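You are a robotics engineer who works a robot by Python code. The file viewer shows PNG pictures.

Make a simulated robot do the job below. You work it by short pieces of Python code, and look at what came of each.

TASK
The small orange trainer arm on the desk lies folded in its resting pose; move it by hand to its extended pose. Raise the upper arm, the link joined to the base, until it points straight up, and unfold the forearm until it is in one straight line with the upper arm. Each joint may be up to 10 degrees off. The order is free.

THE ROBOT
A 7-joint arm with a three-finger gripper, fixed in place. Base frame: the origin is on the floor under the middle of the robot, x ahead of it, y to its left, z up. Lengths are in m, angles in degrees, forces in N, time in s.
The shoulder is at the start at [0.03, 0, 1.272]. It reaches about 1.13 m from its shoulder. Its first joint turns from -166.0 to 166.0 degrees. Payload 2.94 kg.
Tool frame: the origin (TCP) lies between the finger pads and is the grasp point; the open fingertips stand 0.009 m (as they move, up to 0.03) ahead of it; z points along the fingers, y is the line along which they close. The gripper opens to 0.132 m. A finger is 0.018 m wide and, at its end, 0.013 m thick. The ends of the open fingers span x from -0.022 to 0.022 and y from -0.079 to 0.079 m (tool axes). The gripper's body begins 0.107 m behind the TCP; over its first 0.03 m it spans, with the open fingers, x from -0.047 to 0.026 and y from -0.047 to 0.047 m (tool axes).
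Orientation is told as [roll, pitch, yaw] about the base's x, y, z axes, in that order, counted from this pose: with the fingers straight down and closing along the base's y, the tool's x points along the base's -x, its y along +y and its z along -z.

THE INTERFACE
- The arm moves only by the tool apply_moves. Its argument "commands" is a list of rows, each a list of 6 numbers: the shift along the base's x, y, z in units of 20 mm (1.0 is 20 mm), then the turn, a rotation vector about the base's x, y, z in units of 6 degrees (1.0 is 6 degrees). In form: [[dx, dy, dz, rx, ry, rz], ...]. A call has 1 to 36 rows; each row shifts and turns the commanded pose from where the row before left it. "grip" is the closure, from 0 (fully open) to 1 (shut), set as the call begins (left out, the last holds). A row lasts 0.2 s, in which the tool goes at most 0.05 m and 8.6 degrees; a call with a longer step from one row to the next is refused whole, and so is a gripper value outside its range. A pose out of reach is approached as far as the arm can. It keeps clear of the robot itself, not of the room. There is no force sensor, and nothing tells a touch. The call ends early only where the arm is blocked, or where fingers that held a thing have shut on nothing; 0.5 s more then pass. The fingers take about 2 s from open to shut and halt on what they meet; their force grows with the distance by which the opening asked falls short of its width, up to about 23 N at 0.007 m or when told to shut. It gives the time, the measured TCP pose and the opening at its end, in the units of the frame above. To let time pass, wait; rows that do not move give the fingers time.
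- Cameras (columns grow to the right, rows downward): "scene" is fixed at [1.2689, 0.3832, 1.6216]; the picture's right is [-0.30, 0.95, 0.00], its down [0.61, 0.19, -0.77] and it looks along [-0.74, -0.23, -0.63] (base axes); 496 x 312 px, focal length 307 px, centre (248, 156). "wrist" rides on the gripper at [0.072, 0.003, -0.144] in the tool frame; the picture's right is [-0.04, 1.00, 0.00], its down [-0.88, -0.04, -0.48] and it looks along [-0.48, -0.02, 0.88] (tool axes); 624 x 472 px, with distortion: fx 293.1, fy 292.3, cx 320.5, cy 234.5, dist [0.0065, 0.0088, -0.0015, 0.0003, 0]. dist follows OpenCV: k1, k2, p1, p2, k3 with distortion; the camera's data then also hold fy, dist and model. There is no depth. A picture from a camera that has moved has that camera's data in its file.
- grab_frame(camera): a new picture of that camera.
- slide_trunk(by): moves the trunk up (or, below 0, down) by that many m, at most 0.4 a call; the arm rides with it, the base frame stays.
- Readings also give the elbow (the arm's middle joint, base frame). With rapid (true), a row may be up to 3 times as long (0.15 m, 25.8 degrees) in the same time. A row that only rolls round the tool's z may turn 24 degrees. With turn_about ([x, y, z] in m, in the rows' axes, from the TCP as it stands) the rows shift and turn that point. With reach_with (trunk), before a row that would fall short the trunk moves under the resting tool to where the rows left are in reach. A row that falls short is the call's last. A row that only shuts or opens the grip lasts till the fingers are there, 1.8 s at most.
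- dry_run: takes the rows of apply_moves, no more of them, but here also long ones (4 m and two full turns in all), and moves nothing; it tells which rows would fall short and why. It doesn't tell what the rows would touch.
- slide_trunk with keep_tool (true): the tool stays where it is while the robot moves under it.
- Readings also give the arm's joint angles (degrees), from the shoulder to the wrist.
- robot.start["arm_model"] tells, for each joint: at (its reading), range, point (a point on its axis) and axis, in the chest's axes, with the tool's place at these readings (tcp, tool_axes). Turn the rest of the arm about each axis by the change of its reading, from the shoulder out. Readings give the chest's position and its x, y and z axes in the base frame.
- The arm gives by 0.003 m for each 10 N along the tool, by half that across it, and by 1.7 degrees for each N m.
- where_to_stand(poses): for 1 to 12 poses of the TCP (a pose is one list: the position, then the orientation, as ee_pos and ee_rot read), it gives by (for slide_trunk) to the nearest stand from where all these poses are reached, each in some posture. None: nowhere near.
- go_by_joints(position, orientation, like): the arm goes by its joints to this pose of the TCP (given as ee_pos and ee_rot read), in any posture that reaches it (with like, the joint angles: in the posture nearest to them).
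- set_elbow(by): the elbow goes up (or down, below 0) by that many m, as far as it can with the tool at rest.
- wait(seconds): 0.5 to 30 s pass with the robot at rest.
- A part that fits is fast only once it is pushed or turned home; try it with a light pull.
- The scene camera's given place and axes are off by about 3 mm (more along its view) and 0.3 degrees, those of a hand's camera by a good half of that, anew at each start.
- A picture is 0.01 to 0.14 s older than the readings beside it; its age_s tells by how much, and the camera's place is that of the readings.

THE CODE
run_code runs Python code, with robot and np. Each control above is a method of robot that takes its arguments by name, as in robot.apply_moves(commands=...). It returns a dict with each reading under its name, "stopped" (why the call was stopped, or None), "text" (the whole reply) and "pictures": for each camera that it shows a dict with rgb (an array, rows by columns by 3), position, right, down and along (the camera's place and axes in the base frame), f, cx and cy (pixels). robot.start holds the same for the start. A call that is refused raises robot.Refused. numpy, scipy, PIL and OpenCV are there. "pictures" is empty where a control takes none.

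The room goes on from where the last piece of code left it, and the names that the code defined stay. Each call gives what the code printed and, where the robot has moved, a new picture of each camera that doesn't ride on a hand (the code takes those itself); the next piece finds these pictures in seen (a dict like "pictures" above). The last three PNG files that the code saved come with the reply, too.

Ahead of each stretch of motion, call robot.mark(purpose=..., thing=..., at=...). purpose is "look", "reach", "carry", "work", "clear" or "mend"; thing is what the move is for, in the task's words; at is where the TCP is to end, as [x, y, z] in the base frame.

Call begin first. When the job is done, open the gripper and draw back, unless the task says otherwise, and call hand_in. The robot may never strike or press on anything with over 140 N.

Request:
begin()

```text
The code runs in /workdir/runs/start0.
clock: 0.0
ee_pos: [0.576, -0.1279, 1.3272]
ee_rot: [0.0, 0.0, 0.0]
grip_width: 0.1321
joint angles: [13.4, 11.2, 6.0, 91.7, 0.0, 70.9, -13.4]
elbow: [0.1761, -0.0356, 1.6959]
trunk travel left (down, up): [-0.336, 0.204]
chest position: [0.0052, -0.0004, 1.2712]
chest axes: [[1.0, 0.0004, -0.0042], [-0.0004, 1.0, -0.0001], [0.0042, 0.0001, 1.0]]
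at 0 s; pictures: scene
```

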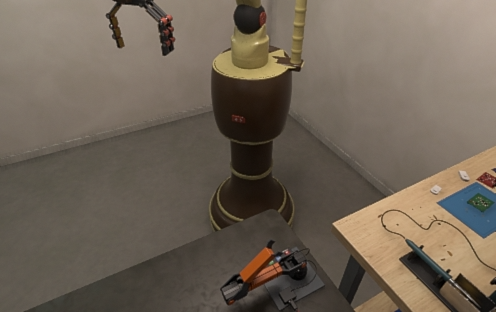

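```python
from PIL import Image
import cv2
print(robot.start.keys())
print(robot.start['arm_model'])
s=robot.grab_frame(camera='scene'); w=robot.grab_frame(camera='wrist')
S0=s['pictures']['scene']; W0=w['pictures']['wrist']
for p in (S0,W0): print({k:v for k,v in p.items() if k!='rgb'})
Image.fromarray(S0['rgb']).resize((1488,936),Image.LANCZOS).save('s.png')
Image.fromarray(S0['rgb'][222:312,205:345]).resize((1400,900),Image.BICUBIC).save('sc.png')
Image.fromarray(W0['rgb']).resize((1248,944),Image.LANCZOS).save('w.png')
```

```text
dict_keys(['stopped', 'text', 'clock', 'ee_pos', 'ee_rot', 'grip_width', 'joint angles', 'elbow', 'trunk travel left (down, up)', 'chest position', 'chest axes', 'pictures', 'arm_model'])
{'at': [13.37, 11.19, 6.04, 91.67, 0.04, 70.92, -13.41], 'range': [[-164.0, 164.0], [-84.0, 118.0], [-26.0, 95.0], [2.0, 147.0], [-164.0, 164.0], [-115.0, 115.0], [-172.0, 172.0]], 'point': [[0.0254, -0.0001, -0.1768], [0.0247, -0.0001, 0.0012], [0.066, -0.0102, 0.2207], [0.1682, -0.0347, 0.4224], [0.3029, -0.0667, 0.4195], [0.5616, -0.1281, 0.3296], [0.5621, -0.1281, 0.2596]], 'axis': [[0.0042, 0.0001, -1.0], [0.2312, 0.9729, 0.0011], [0.2312, 0.9729, 0.0011], [0.2312, 0.9729, 0.0011], [0.9218, -0.2187, -0.3201], [0.2314, 0.9729, 0.0017], [0.0073, 0.0, -1.0]], 'slides': [False, False, False, False, False, False, False], 'tcp': [0.5636, -0.1281, 0.0616], 'tool_axes': [[-1.0, -0.0005, -0.0073], [-0.0005, 1.0, 0.0], [0.0073, 0.0, -1.0]]}
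{'position': array([1.2689, 0.3832, 1.6216]), 'right': array([-0.2983,  0.9545,  0.    ]), 'down': array([ 0.6059,  0.1893, -0.7726]), 'along': array([-0.7375, -0.2304, -0.6348]), 'f': 307.1, 'cx': 248.0, 'cy': 156.0, 'age_s': 0.107}
{'position': array([ 0.5034, -0.1238,  1.4708]), 'right': array([ 4.42e-02,  9.99e-01, -8.00e-04]), 'down': array([ 0.8787, -0.0385,  0.4759]), 'along': array([ 0.4753, -0.0218, -0.8795]), 'f': 293.1, 'cx': 320.5, 'cy': 234.5, 'fy': 292.3, 'dist': array([ 0.0065,  0.0088, -0.0015,  0.0003,  0.    ]), 'model': 'radial', 'age_s': 0.043}
at 0 s; pictures: s.png, sc.png, w.png
```

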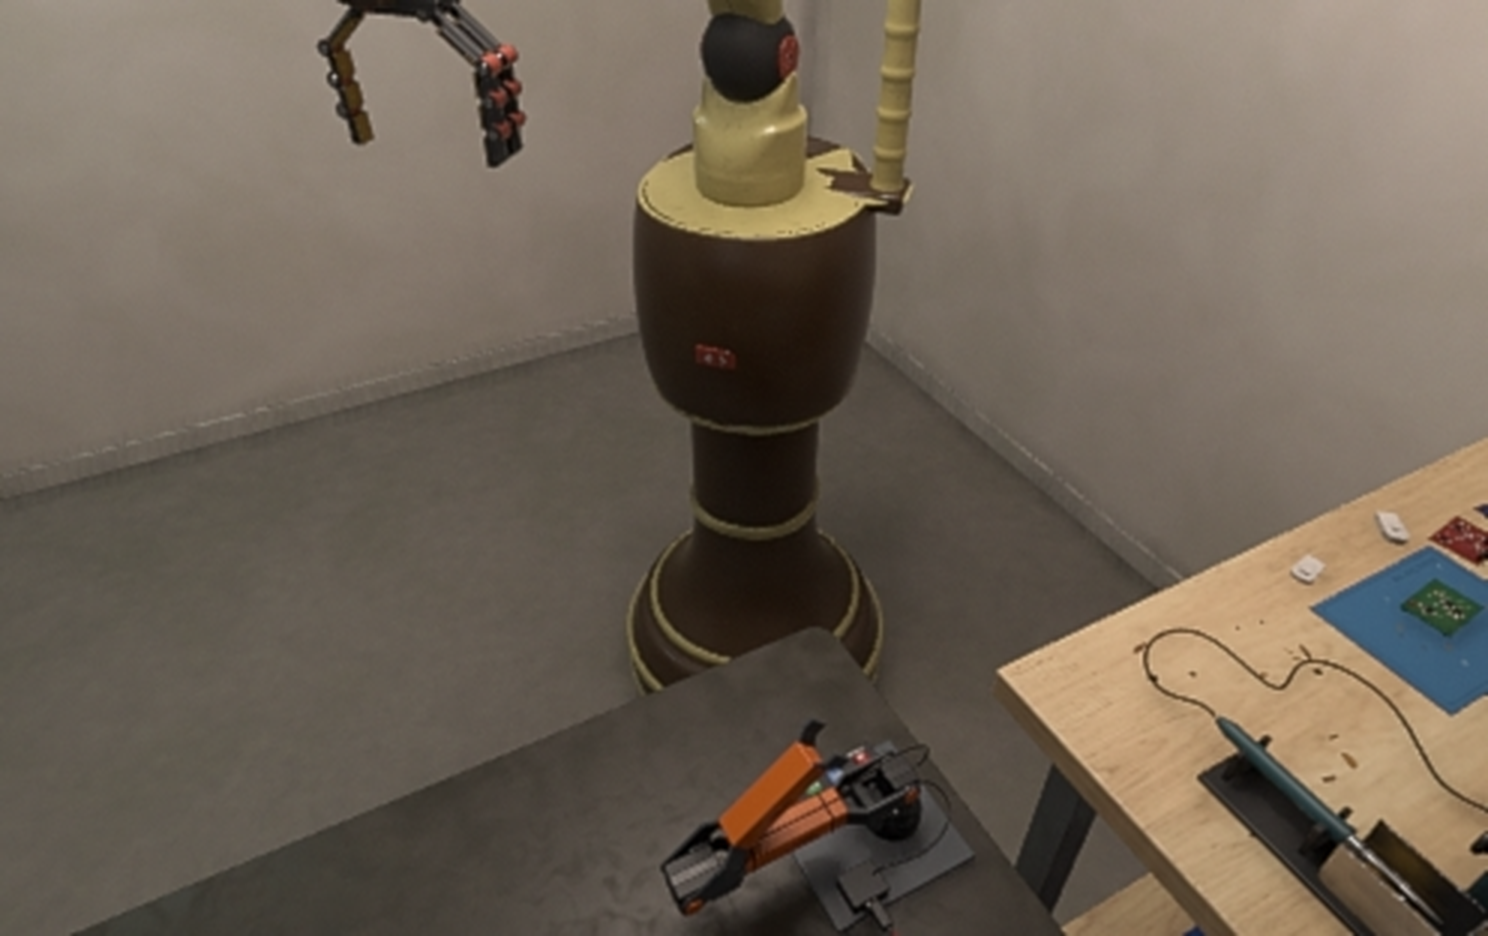

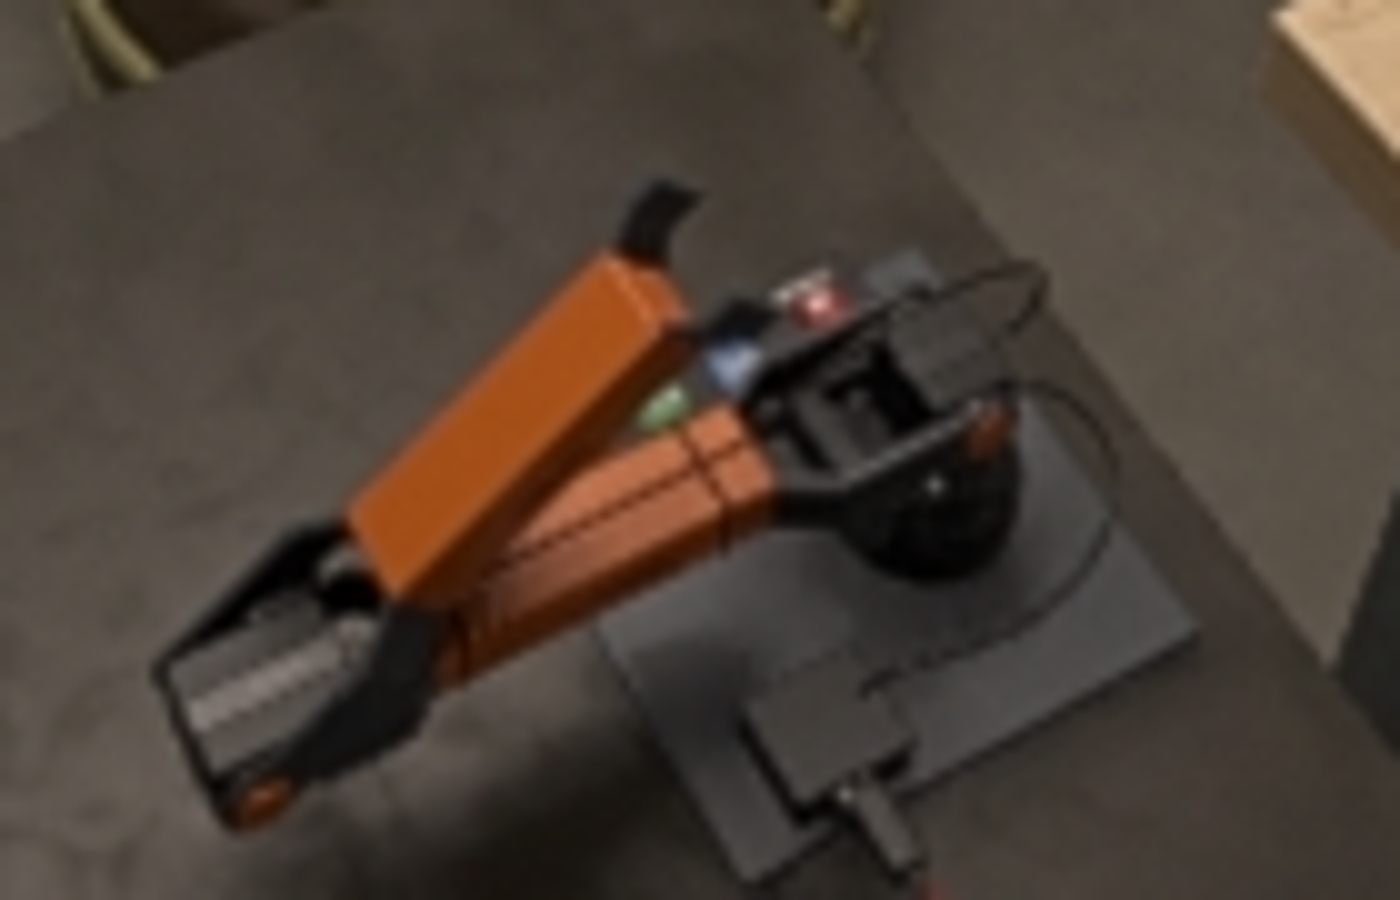

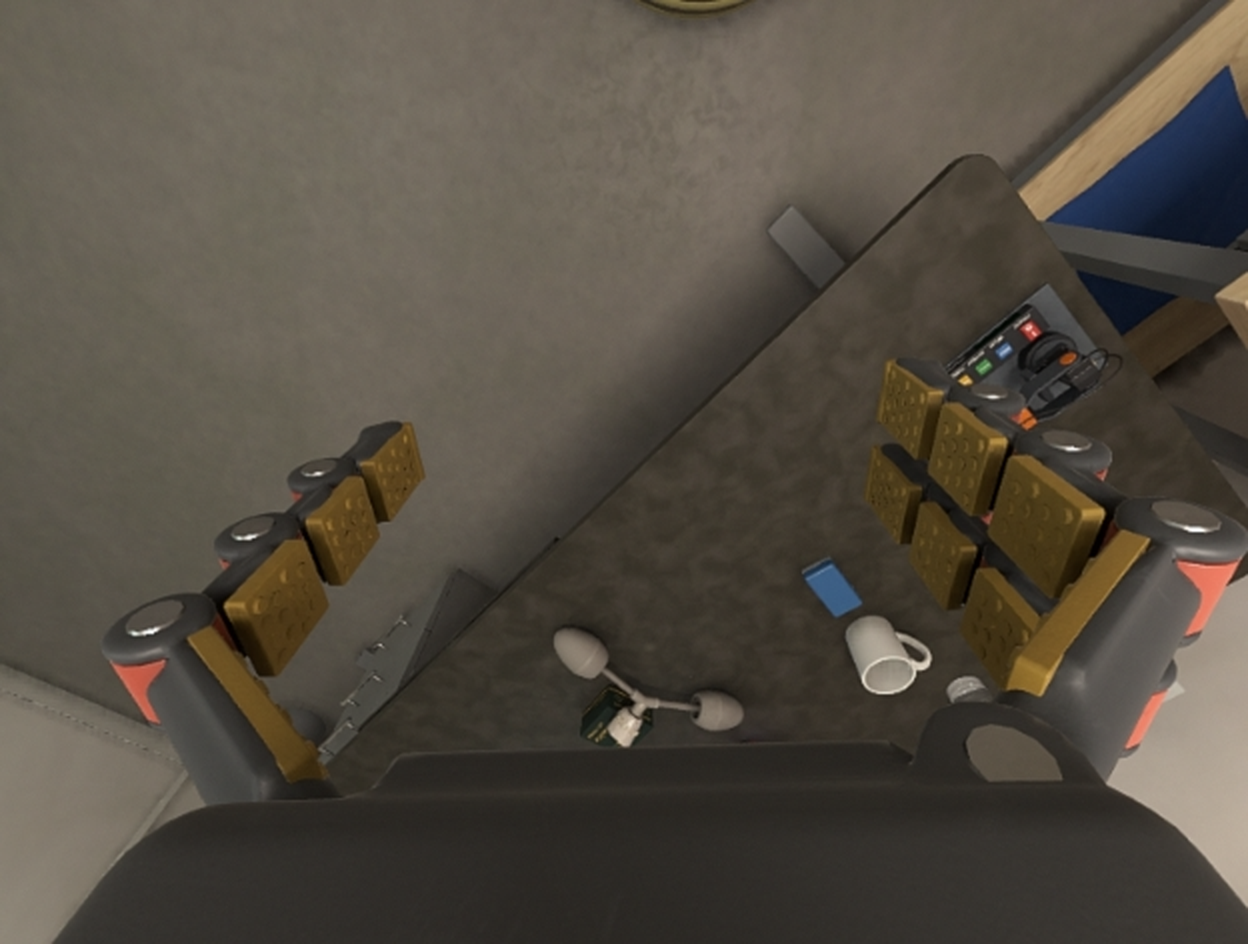

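```python
def ray(P,uv):
    u,v=uv
    if 'dist' in P:
        K=np.array([[P['f'],0,P['cx']],[0,P['fy'],P['cy']],[0,0,1]])
        x,y=cv2.undistortPoints(np.array([[[u,v]]],float),K,np.array(P['dist']))[0,0]
    else:
        x,y=(u-P['cx'])/P['f'],(v-P['cy'])/P['f']
    d=P['right']*x+P['down']*y+P['along']
    return np.array(P['position']),d/np.linalg.norm(d)
def proj(P,X):
    d=np.atleast_2d(X)-P['position']
    c=np.stack([d@P['right'],d@P['down'],d@P['along']],1)
    if 'dist' in P:
        K=np.array([[P['f'],0,P['cx']],[0,P['fy'],P['cy']],[0,0,1]])
        return cv2.projectPoints(c,np.zeros(3),np.zeros(3),K,np.array(P['dist']))[0][:,0]
    return np.stack([P['cx']+P['f']*c[:,0]/c[:,2],P['cy']+P['f']*c[:,1]/c[:,2]],1)
def tri(*obs):
    A=np.zeros((3,3));b=np.zeros(3);R=[ray(P,uv) for P,uv in obs]
    for o,d in R:
        M=np.eye(3)-np.outer(d,d);A+=M;b+=M@o
    X=np.linalg.solve(A,b)
    return X,[round(float(np.linalg.norm(np.cross(X-o,d))),4) for o,d in R]
def onz(P,uv,z):
    o,d=ray(P,uv);return o+d*(z-o[2])/d[2]
def crop(P,x0,y0,x1,y1,k,name,gam=1.0,grid=10):
    from PIL import ImageDraw
    a=P['rgb'][y0:y1,x0:x1].astype(float)/255
    im=Image.fromarray((255*a**gam).astype(np.uint8)).resize(((x1-x0)*k,(y1-y0)*k),Image.BICUBIC)
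    d=ImageDraw.Draw(im)
    for x in range((x0//grid+1)*grid,x1,grid):
        d.line([((x-x0+.5)*k,0),((x-x0+.5)*k,10)],fill='yellow');d.text(((x-x0+.5)*k+2,10),str(x),fill='yellow')
    for y in range((y0//grid+1)*grid,y1,grid):
        d.line([(0,(y-y0+.5)*k),(10,(y-y0+.5)*k)],fill='yellow');d.text((12,(y-y0+.5)*k-5),str(y),fill='yellow')
    im.save(name);return im
np.set_printoptions(precision=4,suppress=True)
crop(W0,450,120,590,230,9,'wc.png',0.7)
crop(S0,205,222,345,312,10,'sc.png',0.7)
print('desk corner',tri((S0,(273,209)),(W0,(487,77))))
print('red',tri((S0,(286.3,251.7)),(W0,(515,164.5))))
print('blue',tri((S0,(278,258)),(W0,(501.5,175))))
print('green',tri((S0,(271,262.5)),(W0,(491.5,183))))
print('plate',tri((S0,(296,246.5)),(W0,(523.5,142))))
```

```text
desk corner (array([0.5208, 0.242 , 0.7418]), [0.0054, 0.0054])
red (array([0.7079, 0.33  , 0.7789]), [0.0038, 0.0038])
blue (array([0.7338, 0.3092, 0.7728]), [0.0044, 0.0044])
green (array([0.7538, 0.2917, 0.7702]), [0.0047, 0.0047])
plate (array([0.6621, 0.3539, 0.7517]), [0.005, 0.005])
at 0 s; pictures: wc.png, sc.png
```

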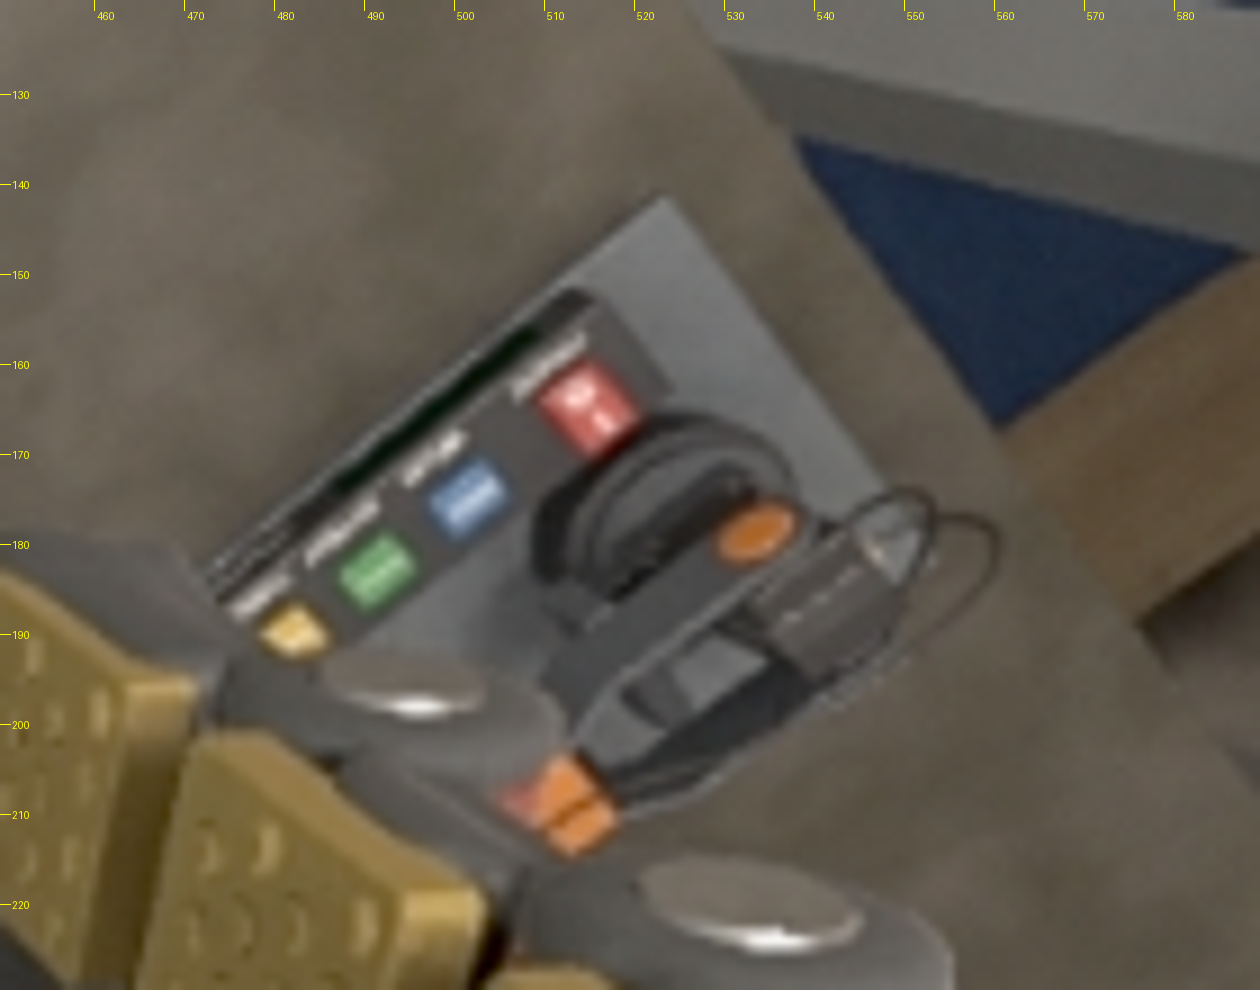

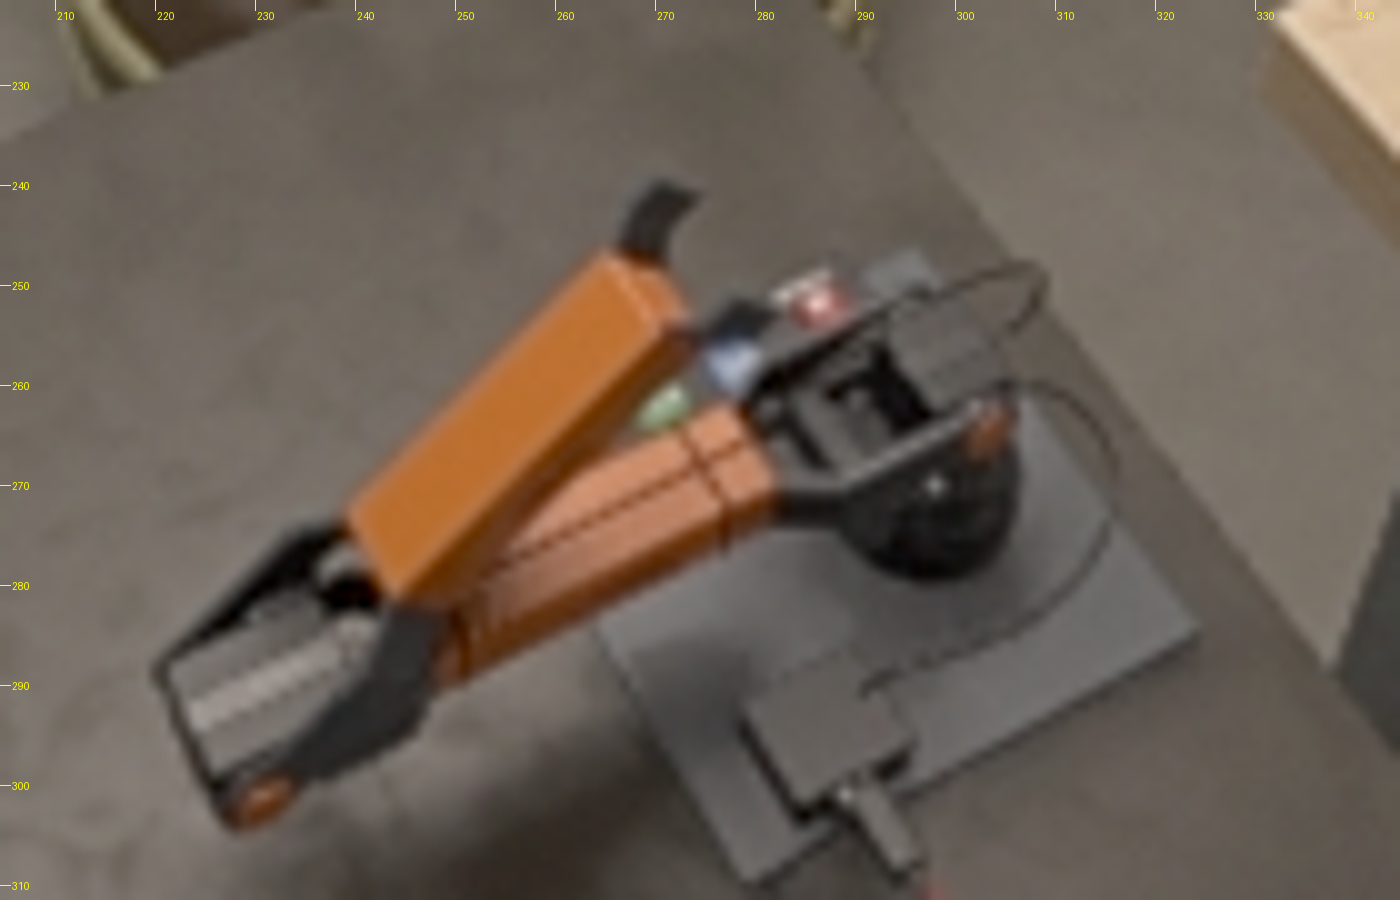

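```python
for n,uv in dict(a=(296,246.5),b=(324,284),c=(279.5,309.5),d=(263.5,284)).items(): print(n,onz(S0,uv,0.75))
print('desk edges',onz(S0,(24,311),0.742),onz(S0,(265,211),0.742),onz(S0,(281,214),0.742),onz(S0,(354,311),0.742))
print('desk edges w',onz(W0,(279,270),0.742),onz(W0,(475,83),0.742),onz(W0,(500,85),0.742),onz(W0,(600,222),0.742))
print('upper tube corner near',tri((S0,(277,262)),(W0,(512,203))))
print('upper tube corner far',tri((S0,(282,270)),(W0,(518,210))))
print('motor',tri((S0,(299,256)),(W0,(542,188))))
for z in (0.82,0.84,0.86,0.88,0.9):
    print(z,'sh far',onz(S0,(303,264.5),z),'sh near',onz(W0,(533.5,179),z),'el far',onz(S0,(230.5,301.5),z))
for n,uv in dict(mug=(440,325),phone=(416,294),lamp=(310,358),bottle=(484,345)).items(): print(n,onz(W0,uv,0.75))
```

```text
a [0.6569 0.3575 0.75  ]
b [0.7599 0.4604 0.75  ]
c [0.8717 0.3509 0.75  ]
d [0.8134 0.2891 0.75  ]
desk edges [ 1.0851 -0.3302  0.742 ] [0.5345 0.2198 0.742 ] [0.5308 0.2795 0.742 ] [0.81   0.5502 0.742 ]
desk edges w [ 1.0142 -0.2728  0.742 ] [0.534  0.2135 0.742 ] [0.5409 0.2687 0.742 ] [0.893  0.6211 0.742 ]
upper tube corner near (array([0.7838, 0.3144, 0.8309]), [0.0041, 0.0041])
upper tube corner far (array([0.803 , 0.3335, 0.83  ]), [0.0038, 0.0038])
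motor (array([0.7486, 0.3704, 0.8337]), [0.0049, 0.0049])
0.82 sh far [0.7595 0.3898 0.82  ] sh near [0.7332 0.3502 0.82  ] el far [0.9218 0.2269 0.82  ]
0.84 sh far [0.7722 0.3896 0.84  ] sh near [0.7261 0.3356 0.84  ] el far [0.9304 0.2308 0.84  ]
0.86 sh far [0.7849 0.3894 0.86  ] sh near [0.7191 0.321  0.86  ] el far [0.9391 0.2347 0.86  ]
0.88 sh far [0.7976 0.3893 0.88  ] sh near [0.712  0.3065 0.88  ] el far [0.9477 0.2386 0.88  ]
0.9 sh far [0.8103 0.3891 0.9   ] sh near [0.7049 0.2919 0.9   ] el far [0.9564 0.2425 0.9   ]
mug [1.2564 0.2431 0.75  ]
phone [1.119  0.1483 0.75  ]
lamp [ 1.4015 -0.2023  0.75  ]
bottle [1.3589 0.4099 0.75  ]
at 0 s; pictures: none, as the robot has not moved
```

```python
from scipy.spatial.transform import Rotation as Rot, Slerp
a=np.radians(-45); U=np.array([np.cos(a),np.sin(a),0]); Z=np.array([0,0,1.]); N=np.cross(Z,U)
SH=np.array([0.747,0.371,0.818])
def onpl(P,uv,off=0):
    o,d=ray(P,uv);X=o+d*(off-(o-SH)@N)/(d@N);return np.array([(X-SH)@U,X[2]-SH[2]])
print(N)
for n,uv,off in [('fore top prox far',(244,281.5),.0135),('fore top prox near',(238.7,273.5),-.0135),('fore top dist far',(270.5,254.5),.0135),('fore top dist near',(265,246.5),-.0135),('fore bot dist far',(274,256),.0135),('elbow cap',(230.5,301.5),.025),('sh cap',(303,264.5),.025),('claw near',(272,240),-.02),('claw far',(279.5,252),.02),('up top far',(282,270),.0135),('up top far2',(252,286),.0135)]:
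    print(n,onpl(S0,uv,off))
R0=np.diag([-1.,1,-1])
def rpy(R): return Rot.from_matrix(R@R0.T).as_euler('xyz',degrees=True)
def Rof(e): return Rot.from_euler('xyz',e,degrees=True).as_matrix()@R0
def dirv(t): t=np.radians(t); return U*np.cos(t)+Z*np.sin(t)
L1=0.228
def gpose(q1,f,s=0.15,back=0):
    p=SH+L1*dirv(q1)+s*dirv(f)-back*N
    x=-dirv(f);z=N;return p,np.stack([x,np.cross(z,x),z],1)
poses=[gpose(0,152,back=.15),gpose(0,152),gpose(45,150),gpose(85,130),gpose(90,90),gpose(90,90,back=.12)]
PL=[[*p,*rpy(R)] for p,R in poses]
print(np.array(PL))
print(robot.where_to_stand(poses=[list(map(float,p)) for p in PL])['text'])
def row(p0,Ra,p1,Rb): return [*((p1-p0)/0.02),*(Rot.from_matrix(Rb@Ra.T).as_rotvec(degrees=True)/6)]
cur=(np.array(robot.start['ee_pos']),Rof(robot.start['ee_rot']))
seq=[cur]+poses
rows=[list(map(float,row(*seq[i],*seq[i+1]))) for i in range(len(poses))]
for k in (1,2,6):
    r=robot.dry_run(commands=rows[:k]);print(r)
```

```text
[ 0.7071  0.7071 -0.    ]
fore top prox far [0.1812 0.0522]
fore top prox near [0.1831 0.0506]
fore top dist far [0.1055 0.1198]
fore top dist near [0.1059 0.1193]
fore bot dist far [0.0943 0.105 ]
elbow cap [0.2267 0.0094]
sh cap [-0.0015  0.0085]
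claw near [0.0811 0.123 ]
claw far [0.0832 0.1238]
up top far [0.0623 0.0126]
up top far2 [0.1575 0.0081]
solution.py:74: UserWarning: Gimbal lock detected. Setting third angle to zero since it is not possible to uniquely determine all angles.
[[  0.7085   0.1974   0.8884 -90.     -28.     135.    ]
 [  0.8146   0.3034   0.8884 -90.     -28.     135.    ]
 [  0.7691   0.3489   1.0542 -90.     -30.     135.    ]
 [  0.6929   0.4251   1.16   -90.     -50.     135.    ]
 [  0.747    0.371    1.196   45.     -90.       0.    ]
 [  0.6621   0.2861   1.196   45.     -90.       0.    ]]
by: -0.1
{'stopped': None, 'text': 'would fall short: row 1 (row 1: joint 3, 7 at its end (1 is at the shoulder); short by 0.251 m and 58.0 degrees; another posture of the arm reaches the last pose; with reach_with the robot looks for a place from which the rows are in reach)', 'would fall short': 'row 1 (row 1: joint 3, 7 at its end (1 is at the shoulder); short by 0.251 m and 58.0 degrees; another posture of the arm reaches the last pose; with reach_with the robot looks for a place from which the rows are in reach)', 'pictures': {}}
{'stopped': None, 'text': 'would fall short: row 1, 2 (row 1: joint 3, 7 at its end (1 is at the shoulder); short by 0.251 m and 58.0 degrees; another posture of the arm reaches the last pose; with reach_with the robot looks for a place from which the rows are in reach)', 'would fall short': 'row 1, 2 (row 1: joint 3, 7 at its end (1 is at the shoulder); short by 0.251 m and 58.0 degrees; another posture of the arm reaches the last pose; with reach_with the robot looks for a place from which the rows are in reach)', 'pictures': {}}
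{'stopped': None, 'text': 'would fall short: row 1, 2, 3, 4, 5 (row 1: joint 3, 7 at its end (1 is at the shoulder); short by 0.251 m and 58.0 degrees; another posture of the arm reaches the last pose; with reach_with the robot looks for a place from which the rows are in reach)', 'would fall short': 'row 1, 2, 3, 4, 5 (row 1: joint 3, 7 at its end (1 is at the shoulder); short by 0.251 m and 58.0 degrees; another posture of the arm reaches the last pose; with reach_with the robot looks for a place from which the rows are in reach)', 'pictures': {}}
at 0 s; pictures: scene
```

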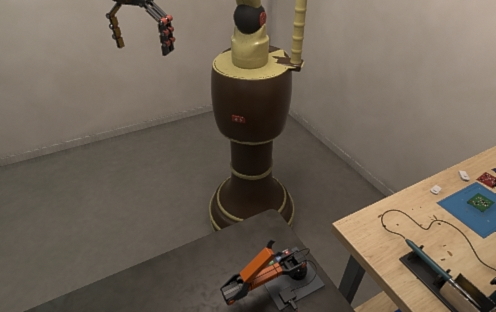

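```python
import warnings; warnings.filterwarnings('ignore')
from scipy.optimize import least_squares
AM=robot.start['arm_model']; Q0=np.array(AM['at']); RG=np.array(AM['range'])
CP=np.array(robot.start['chest position']); CA=np.array(robot.start['chest axes']).T
AX=[np.array(x)/np.linalg.norm(x) for x in AM['axis']]; PT=[np.array(x) for x in AM['point']]
def fk(q,dz=0,pts=False):
    R=np.eye(3);t=np.zeros(3);J=[]
    for i in range(7):
        J.append(CA@(R@PT[i]+t)+CP+[0,0,dz])
        Ri=Rot.from_rotvec(AX[i]*np.radians(q[i]-Q0[i])).as_matrix()
        t=t+R@(PT[i]-Ri@PT[i]);R=R@Ri
    p=CA@(R@np.array(AM['tcp'])+t)+CP+[0,0,dz];Rt=CA@R@np.array(AM['tool_axes']).T
    return (p,Rt,np.array(J)) if pts else (p,Rt)
def ik(p,R,q0,dz=0):
    def f(q):
        pp,RR=fk(q,dz);return np.r_[(pp-p)*1000,Rot.from_matrix(RR@R.T).as_rotvec(degrees=True)*3,(q-q0)*0.02]
    r=least_squares(f,np.clip(q0,RG[:,0]+.1,RG[:,1]-.1),bounds=(RG[:,0],RG[:,1]),max_nfev=60)
    return r.x,np.linalg.norm(r.fun[:6])
print(fk(Q0))
def interp(A,B,n):
    sl=Slerp([0,1],Rot.from_matrix([A[1],B[1]]))
    return [(A[0]+(B[0]-A[0])*t,sl(t).as_matrix()) for t in np.arange(1,n+1)/n]
def gpose(q1,f,s=0.135,back=0,sg=-1,tilt=0):
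    d=dirv(f);t=np.radians(tilt)
    z=N*np.cos(t)-d*np.sin(t); x=sg*(d*np.cos(t)+N*np.sin(t))
    p=SH+L1*dirv(q1)+s*d-back*z
    return p,np.stack([x,np.cross(z,x),z],1)
for sg in (-1,1):
  for tilt in (0,25):
    for dz in (-0.1,):
        print('sg',sg,'tilt',tilt,'dz',dz)
        k=dict(sg=sg,tilt=tilt)
        seq=[cur,gpose(0,138,back=.15,**k),gpose(0,138,**k),gpose(45,138,**k),gpose(85,130,**k),gpose(90,90,**k),gpose(90,90,back=.12,**k)]
        q=Q0.copy()
        for i in range(len(seq)-1):
            em=0
            for p,R in interp(seq[i],seq[i+1],14 if i==0 else 4):
                q,e=ik(p,R,q,dz);em=max(em,e)
            print('  ',q.round(0),round(em,1))
```

```text
(array([ 0.5691, -0.1283,  1.3304]), array([[-1.    , -0.0009,  0.0031],
       [-0.0009,  1.    , -0.0001],
       [-0.0031, -0.0001, -1.    ]]))
sg -1 tilt 0 dz -0.1
   [   5.   28.   95.   14.  104.   67. -172.] 63.0
   [  -6.   41.   85.    2.  113.   50. -172.] 55.1
   [ -11.   11.   95.   17.  115.   46. -172.] 38.6
   [ -22.  -12.   95.   39.  126.   37. -172.] 35.0
   [ -19.   -8.   89.   44.  140.   43. -148.] 17.2
   [ -12.  -29.   95.   65.  136.   51. -148.] 0.0
sg -1 tilt 25 dz -0.1
   [-13.  31.  34. 103. -14. -62. -48.] 0.1
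   [-16.  48.  26.  81. -12. -50. -46.] 0.0
   [-22.  29.  24.  94.  -5. -41. -48.] 0.0
   [-34.  18.  21. 101.  10. -32. -49.] 0.0
   [-20.  25.   6. 101. -57. -27.  43.] 0.0
   [-15.  12.   5. 115. -65. -30.  47.] 0.0
sg 1 tilt 0 dz -0.1
   [  2.  48.  35.  86. 133.  83. -40.] 0.0
   [ -8.  58.  27.  71. 141.  71. -33.] 0.0
   [-14.  37.  27.  87. 145.  66. -32.] 0.0
   [-25.  24.  27.  99. 158.  62. -29.] 0.0
   [-19.  25.  22.  98. 149.  59.  17.] 0.0
   [-12.  14.  27. 113. 144.  68.  15.] 0.0
sg 1 tilt 25 dz -0.1
   [-13.   5.  77.  73. 164.  49. -44.] 0.2
   [-16.  27.  77.  37. 164.  35. -40.] 0.0
   [-22.  -3.  95.  33. 164.  19. -37.] 3.3
   [-31. -19.  95.  42. 164.   7. -26.] 15.1
   [-20.   7.  43.  77. 112.  24.  55.] 0.0
   [-15.  -8.  41.  93. 105.  28.  59.] 0.0
at 0 s; pictures: none, as the robot has not moved
```

```python
k=dict(sg=1,tilt=0)
seq=[cur,gpose(0,138,back=.15,**k),gpose(0,138,**k),gpose(22,138,**k),gpose(45,138,**k),gpose(70,135,**k),gpose(85,120,**k),gpose(90,90,**k),gpose(90,90,back=.12,**k)]
rows=[list(map(float,row(*seq[i],*seq[i+1]))) for i in range(len(seq)-1)]
print(np.array(rows[0]),seq[1][0])
print(robot.dry_run(commands=rows)['text'])
q=Q0.copy()
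for i in range(len(seq)-1):
    for p,R in interp(seq[i],seq[i+1],12 if i==0 else 1):
        q,e=ik(p,R,q,0);J=fk(q,0,True)[2]
        print(i,q.round(0),round(e,1),p.round(3),R[:,2].round(2),J[5].round(2))
```

```text
[  7.7607  15.1277 -20.9434  16.233   -0.4251 -11.1779] [0.7312 0.1747 0.9083]
every row is in reach
0 [ 14.  14.   8.  91.   9.  69. -12.] 0.0 [ 0.589 -0.103  1.292] [ 0.01  0.14 -0.99] [ 0.59 -0.14  1.56]
0 [ 15.  16.   9.  92.  18.  66. -12.] 0.0 [ 0.602 -0.077  1.257] [ 0.03  0.28 -0.96] [ 0.59 -0.15  1.51]
0 [ 16.  19.  12.  93.  27.  62. -13.] 0.0 [ 0.615 -0.052  1.222] [ 0.07  0.4  -0.91] [ 0.6  -0.16  1.47]
0 [ 16.  21.  14.  94.  38.  60. -16.] 0.0 [ 0.628 -0.027  1.188] [ 0.12  0.52 -0.85] [ 0.6  -0.17  1.41]
0 [ 17.  23.  17.  94.  50.  58. -20.] 0.0 [ 0.641 -0.002  1.153] [ 0.18  0.62 -0.76] [ 0.59 -0.17  1.36]
0 [ 16.  26.  21.  94.  62.  57. -26.] 0.0 [0.654 0.023 1.118] [ 0.25  0.7  -0.67] [ 0.59 -0.16  1.3 ]
0 [ 16.  30.  25.  93.  75.  58. -32.] 0.0 [0.667 0.049 1.083] [ 0.32  0.76 -0.56] [ 0.58 -0.16  1.23]
0 [ 14.  34.  28.  92.  88.  61. -37.] 0.0 [0.679 0.074 1.048] [ 0.4   0.8  -0.45] [ 0.57 -0.14  1.17]
0 [ 12.  40.  31.  89. 100.  65. -42.] 0.0 [0.692 0.099 1.013] [ 0.48  0.81 -0.34] [ 0.56 -0.12  1.1 ]
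0 [ 10.  46.  34.  86. 111.  71. -44.] 0.0 [0.705 0.124 0.978] [ 0.56  0.8  -0.22] [ 0.56 -0.09  1.04]
0 [  6.  53.  35.  81. 122.  78. -44.] 0.0 [0.718 0.149 0.943] [ 0.63  0.77 -0.11] [ 0.55 -0.06  0.97]
0 [  2.  61.  35.  75. 133.  85. -42.] 0.0 [0.731 0.175 0.908] [ 0.71  0.71 -0.  ] [ 0.54 -0.01  0.91]
1 [ -8.  71.  26.  60. 141.  72. -34.] 0.0 [0.837 0.281 0.908] [ 0.71  0.71 -0.  ] [0.65 0.09 0.91]
2 [-10.  59.  28.  71. 142.  72. -34.] 0.0 [0.826 0.292 0.994] [ 0.71  0.71 -0.  ] [0.64 0.1  0.99]
3 [-14.  47.  29.  81. 147.  71. -36.] 0.0 [0.79  0.328 1.07 ] [ 0.71  0.71 -0.  ] [0.6  0.14 1.07]
4 [-21.  37.  31.  90. 154.  70. -36.] 0.0 [0.735 0.383 1.128] [0.71 0.71 0.  ] [0.55 0.19 1.13]
5 [-24.  33.  30.  94. 157.  69. -21.] 0.0 [0.713 0.405 1.162] [0.71 0.71 0.  ] [0.52 0.22 1.16]
6 [-19.  34.  26.  94. 152.  67.  12.] 0.0 [0.747 0.371 1.181] [0.71 0.71 0.  ] [0.56 0.18 1.18]
7 [-12.  24.  32. 108. 146.  77.   9.] 0.0 [0.662 0.286 1.181] [0.71 0.71 0.  ] [0.47 0.1  1.18]
at 0 s; pictures: scene
```

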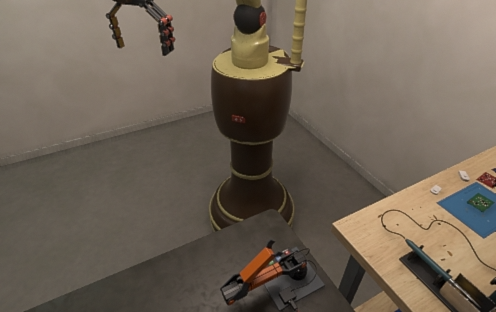

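```python
def gpose(q1,f,s=0.135,back=0):
    d=dirv(f); p=SH+L1*dirv(q1)+s*d-back*N
    return p,np.stack([d,np.cross(N,d),N],1)
CMD=cur
def go(path,grip=None):
    global CMD,last
    seq=[CMD]+list(path)
    rows=[list(map(float,row(*seq[i],*seq[i+1]))) for i in range(len(path))]
    kw={} if grip is None else dict(grip=grip)
    last=robot.apply_moves(commands=rows,**kw);CMD=path[-1]
    print(last['text'])
    p=np.array(last['ee_pos']);R=Rof(last['ee_rot'])
    dp=p-CMD[0];dr=Rot.from_matrix(R@CMD[1].T).as_rotvec(degrees=True)
    print('err U,N,Z mm',(np.array([dp@U,dp@N,dp[2]])*1000).round(1),'rot U,N,Z',np.array([dr@U,dr@N,dr[2]]).round(2))
    return last
def pic(c): return robot.grab_frame(camera=c)['pictures'][c]
pre=gpose(0,138,back=.13)
path=interp(cur,pre,16)
robot.mark(purpose='reach',thing="the trainer arm's forearm",at=[float(v) for v in pre[0]])
go(path[:13],grip=0.5);W1=pic('wrist')
crop(W1,0,0,624,472,2,'w1.png',0.8,50)
```

```text
clock: 3.8
ee_pos: [0.7115, 0.1303, 0.988]
ee_rot: [73.5, 29.5, -41.9]
grip_width: 0.0662
joint angles: [9.2, 43.3, 34.2, 86.0, 109.7, 69.6, -43.5]
elbow: [0.4061, -0.0602, 1.4418]
joints allow a turn about the tool's z of: [220.0, -130.0]
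trunk travel left (down, up): [-0.336, 0.204]
chest position: [0.0069, 0.0004, 1.2711]
chest axes: [[1.0, 0.0, -0.0057], [0.0, 1.0, -0.0005], [0.0057, 0.0005, 1.0]]
err U,N,Z mm [-2.1 -0.9  1.1] rot U,N,Z [ 0.16 -0.17  0.2 ]
at 4 s; pictures: scene, w1.png
```

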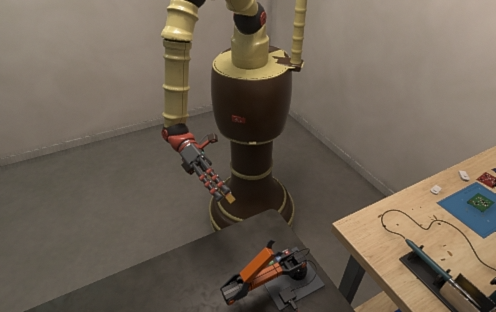

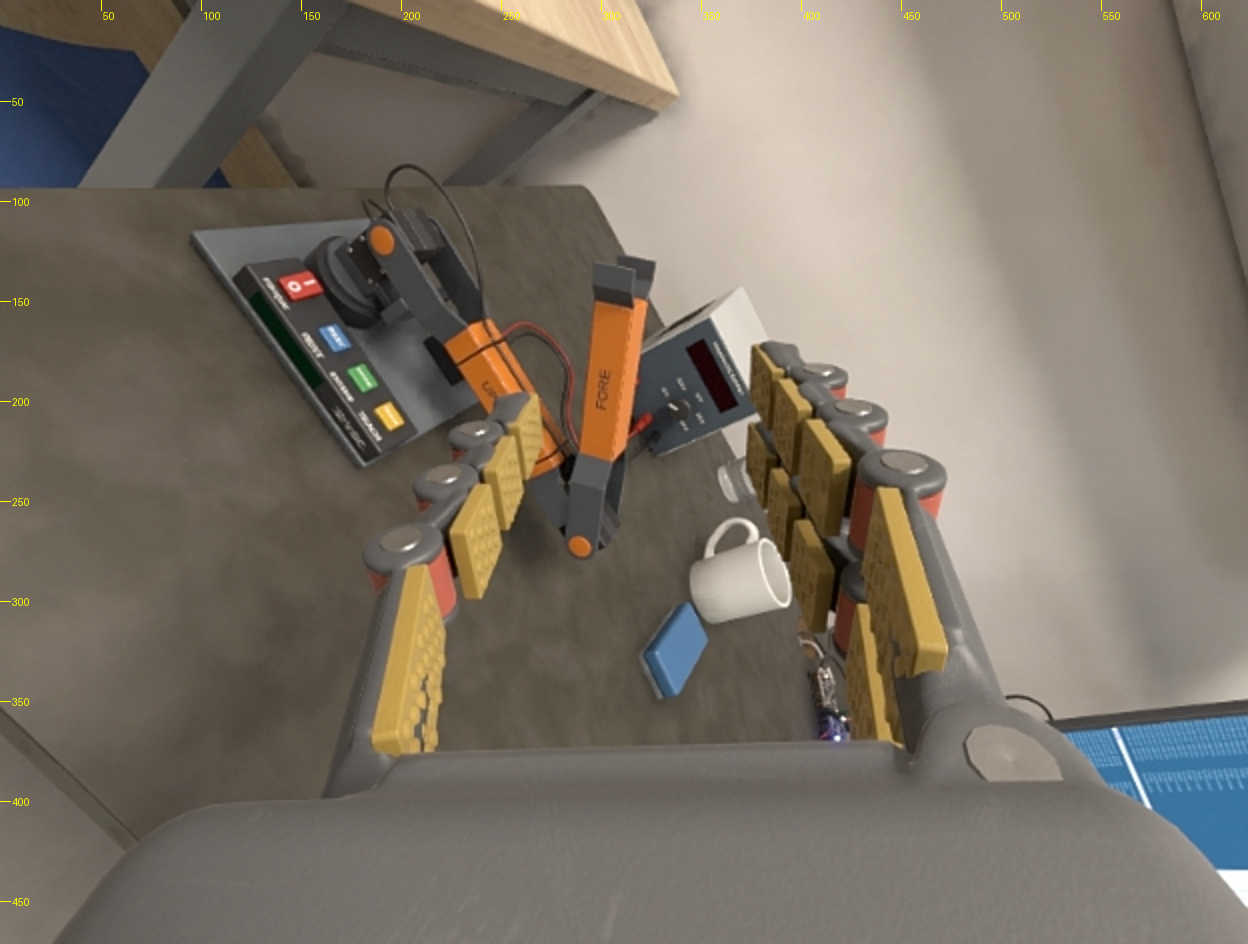

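```python
go(path[13:]);W2=pic('wrist')
crop(W2,0,0,624,472,2,'w2.png',0.8,50)
crop(W1,85,75,345,290,5,'w1c.png',0.8,10)
crop(W2,90,60,370,300,5,'w2c.png',0.8,10)
```

```text
clock: 5.0
ee_pos: [0.7448, 0.189, 0.9141]
ee_rot: [90.0, 41.9, -45.0]
grip_width: 0.0662
joint angles: [0.1, 59.7, 36.8, 74.0, 134.5, 83.5, -41.4]
elbow: [0.4379, -0.0022, 1.3176]
joints allow a turn about the tool's z of: [210.0, -130.0]
trunk travel left (down, up): [-0.336, 0.204]
chest position: [0.0068, 0.0009, 1.2711]
chest axes: [[1.0, 0.0, -0.0057], [0.0, 1.0, -0.0009], [0.0057, 0.0009, 1.0]]
err U,N,Z mm [-0.5 -0.2  5.8] rot U,N,Z [ 0.  -0.1 -0. ]
at 5 s; pictures: scene, w2.png, w1c.png, w2c.png
```

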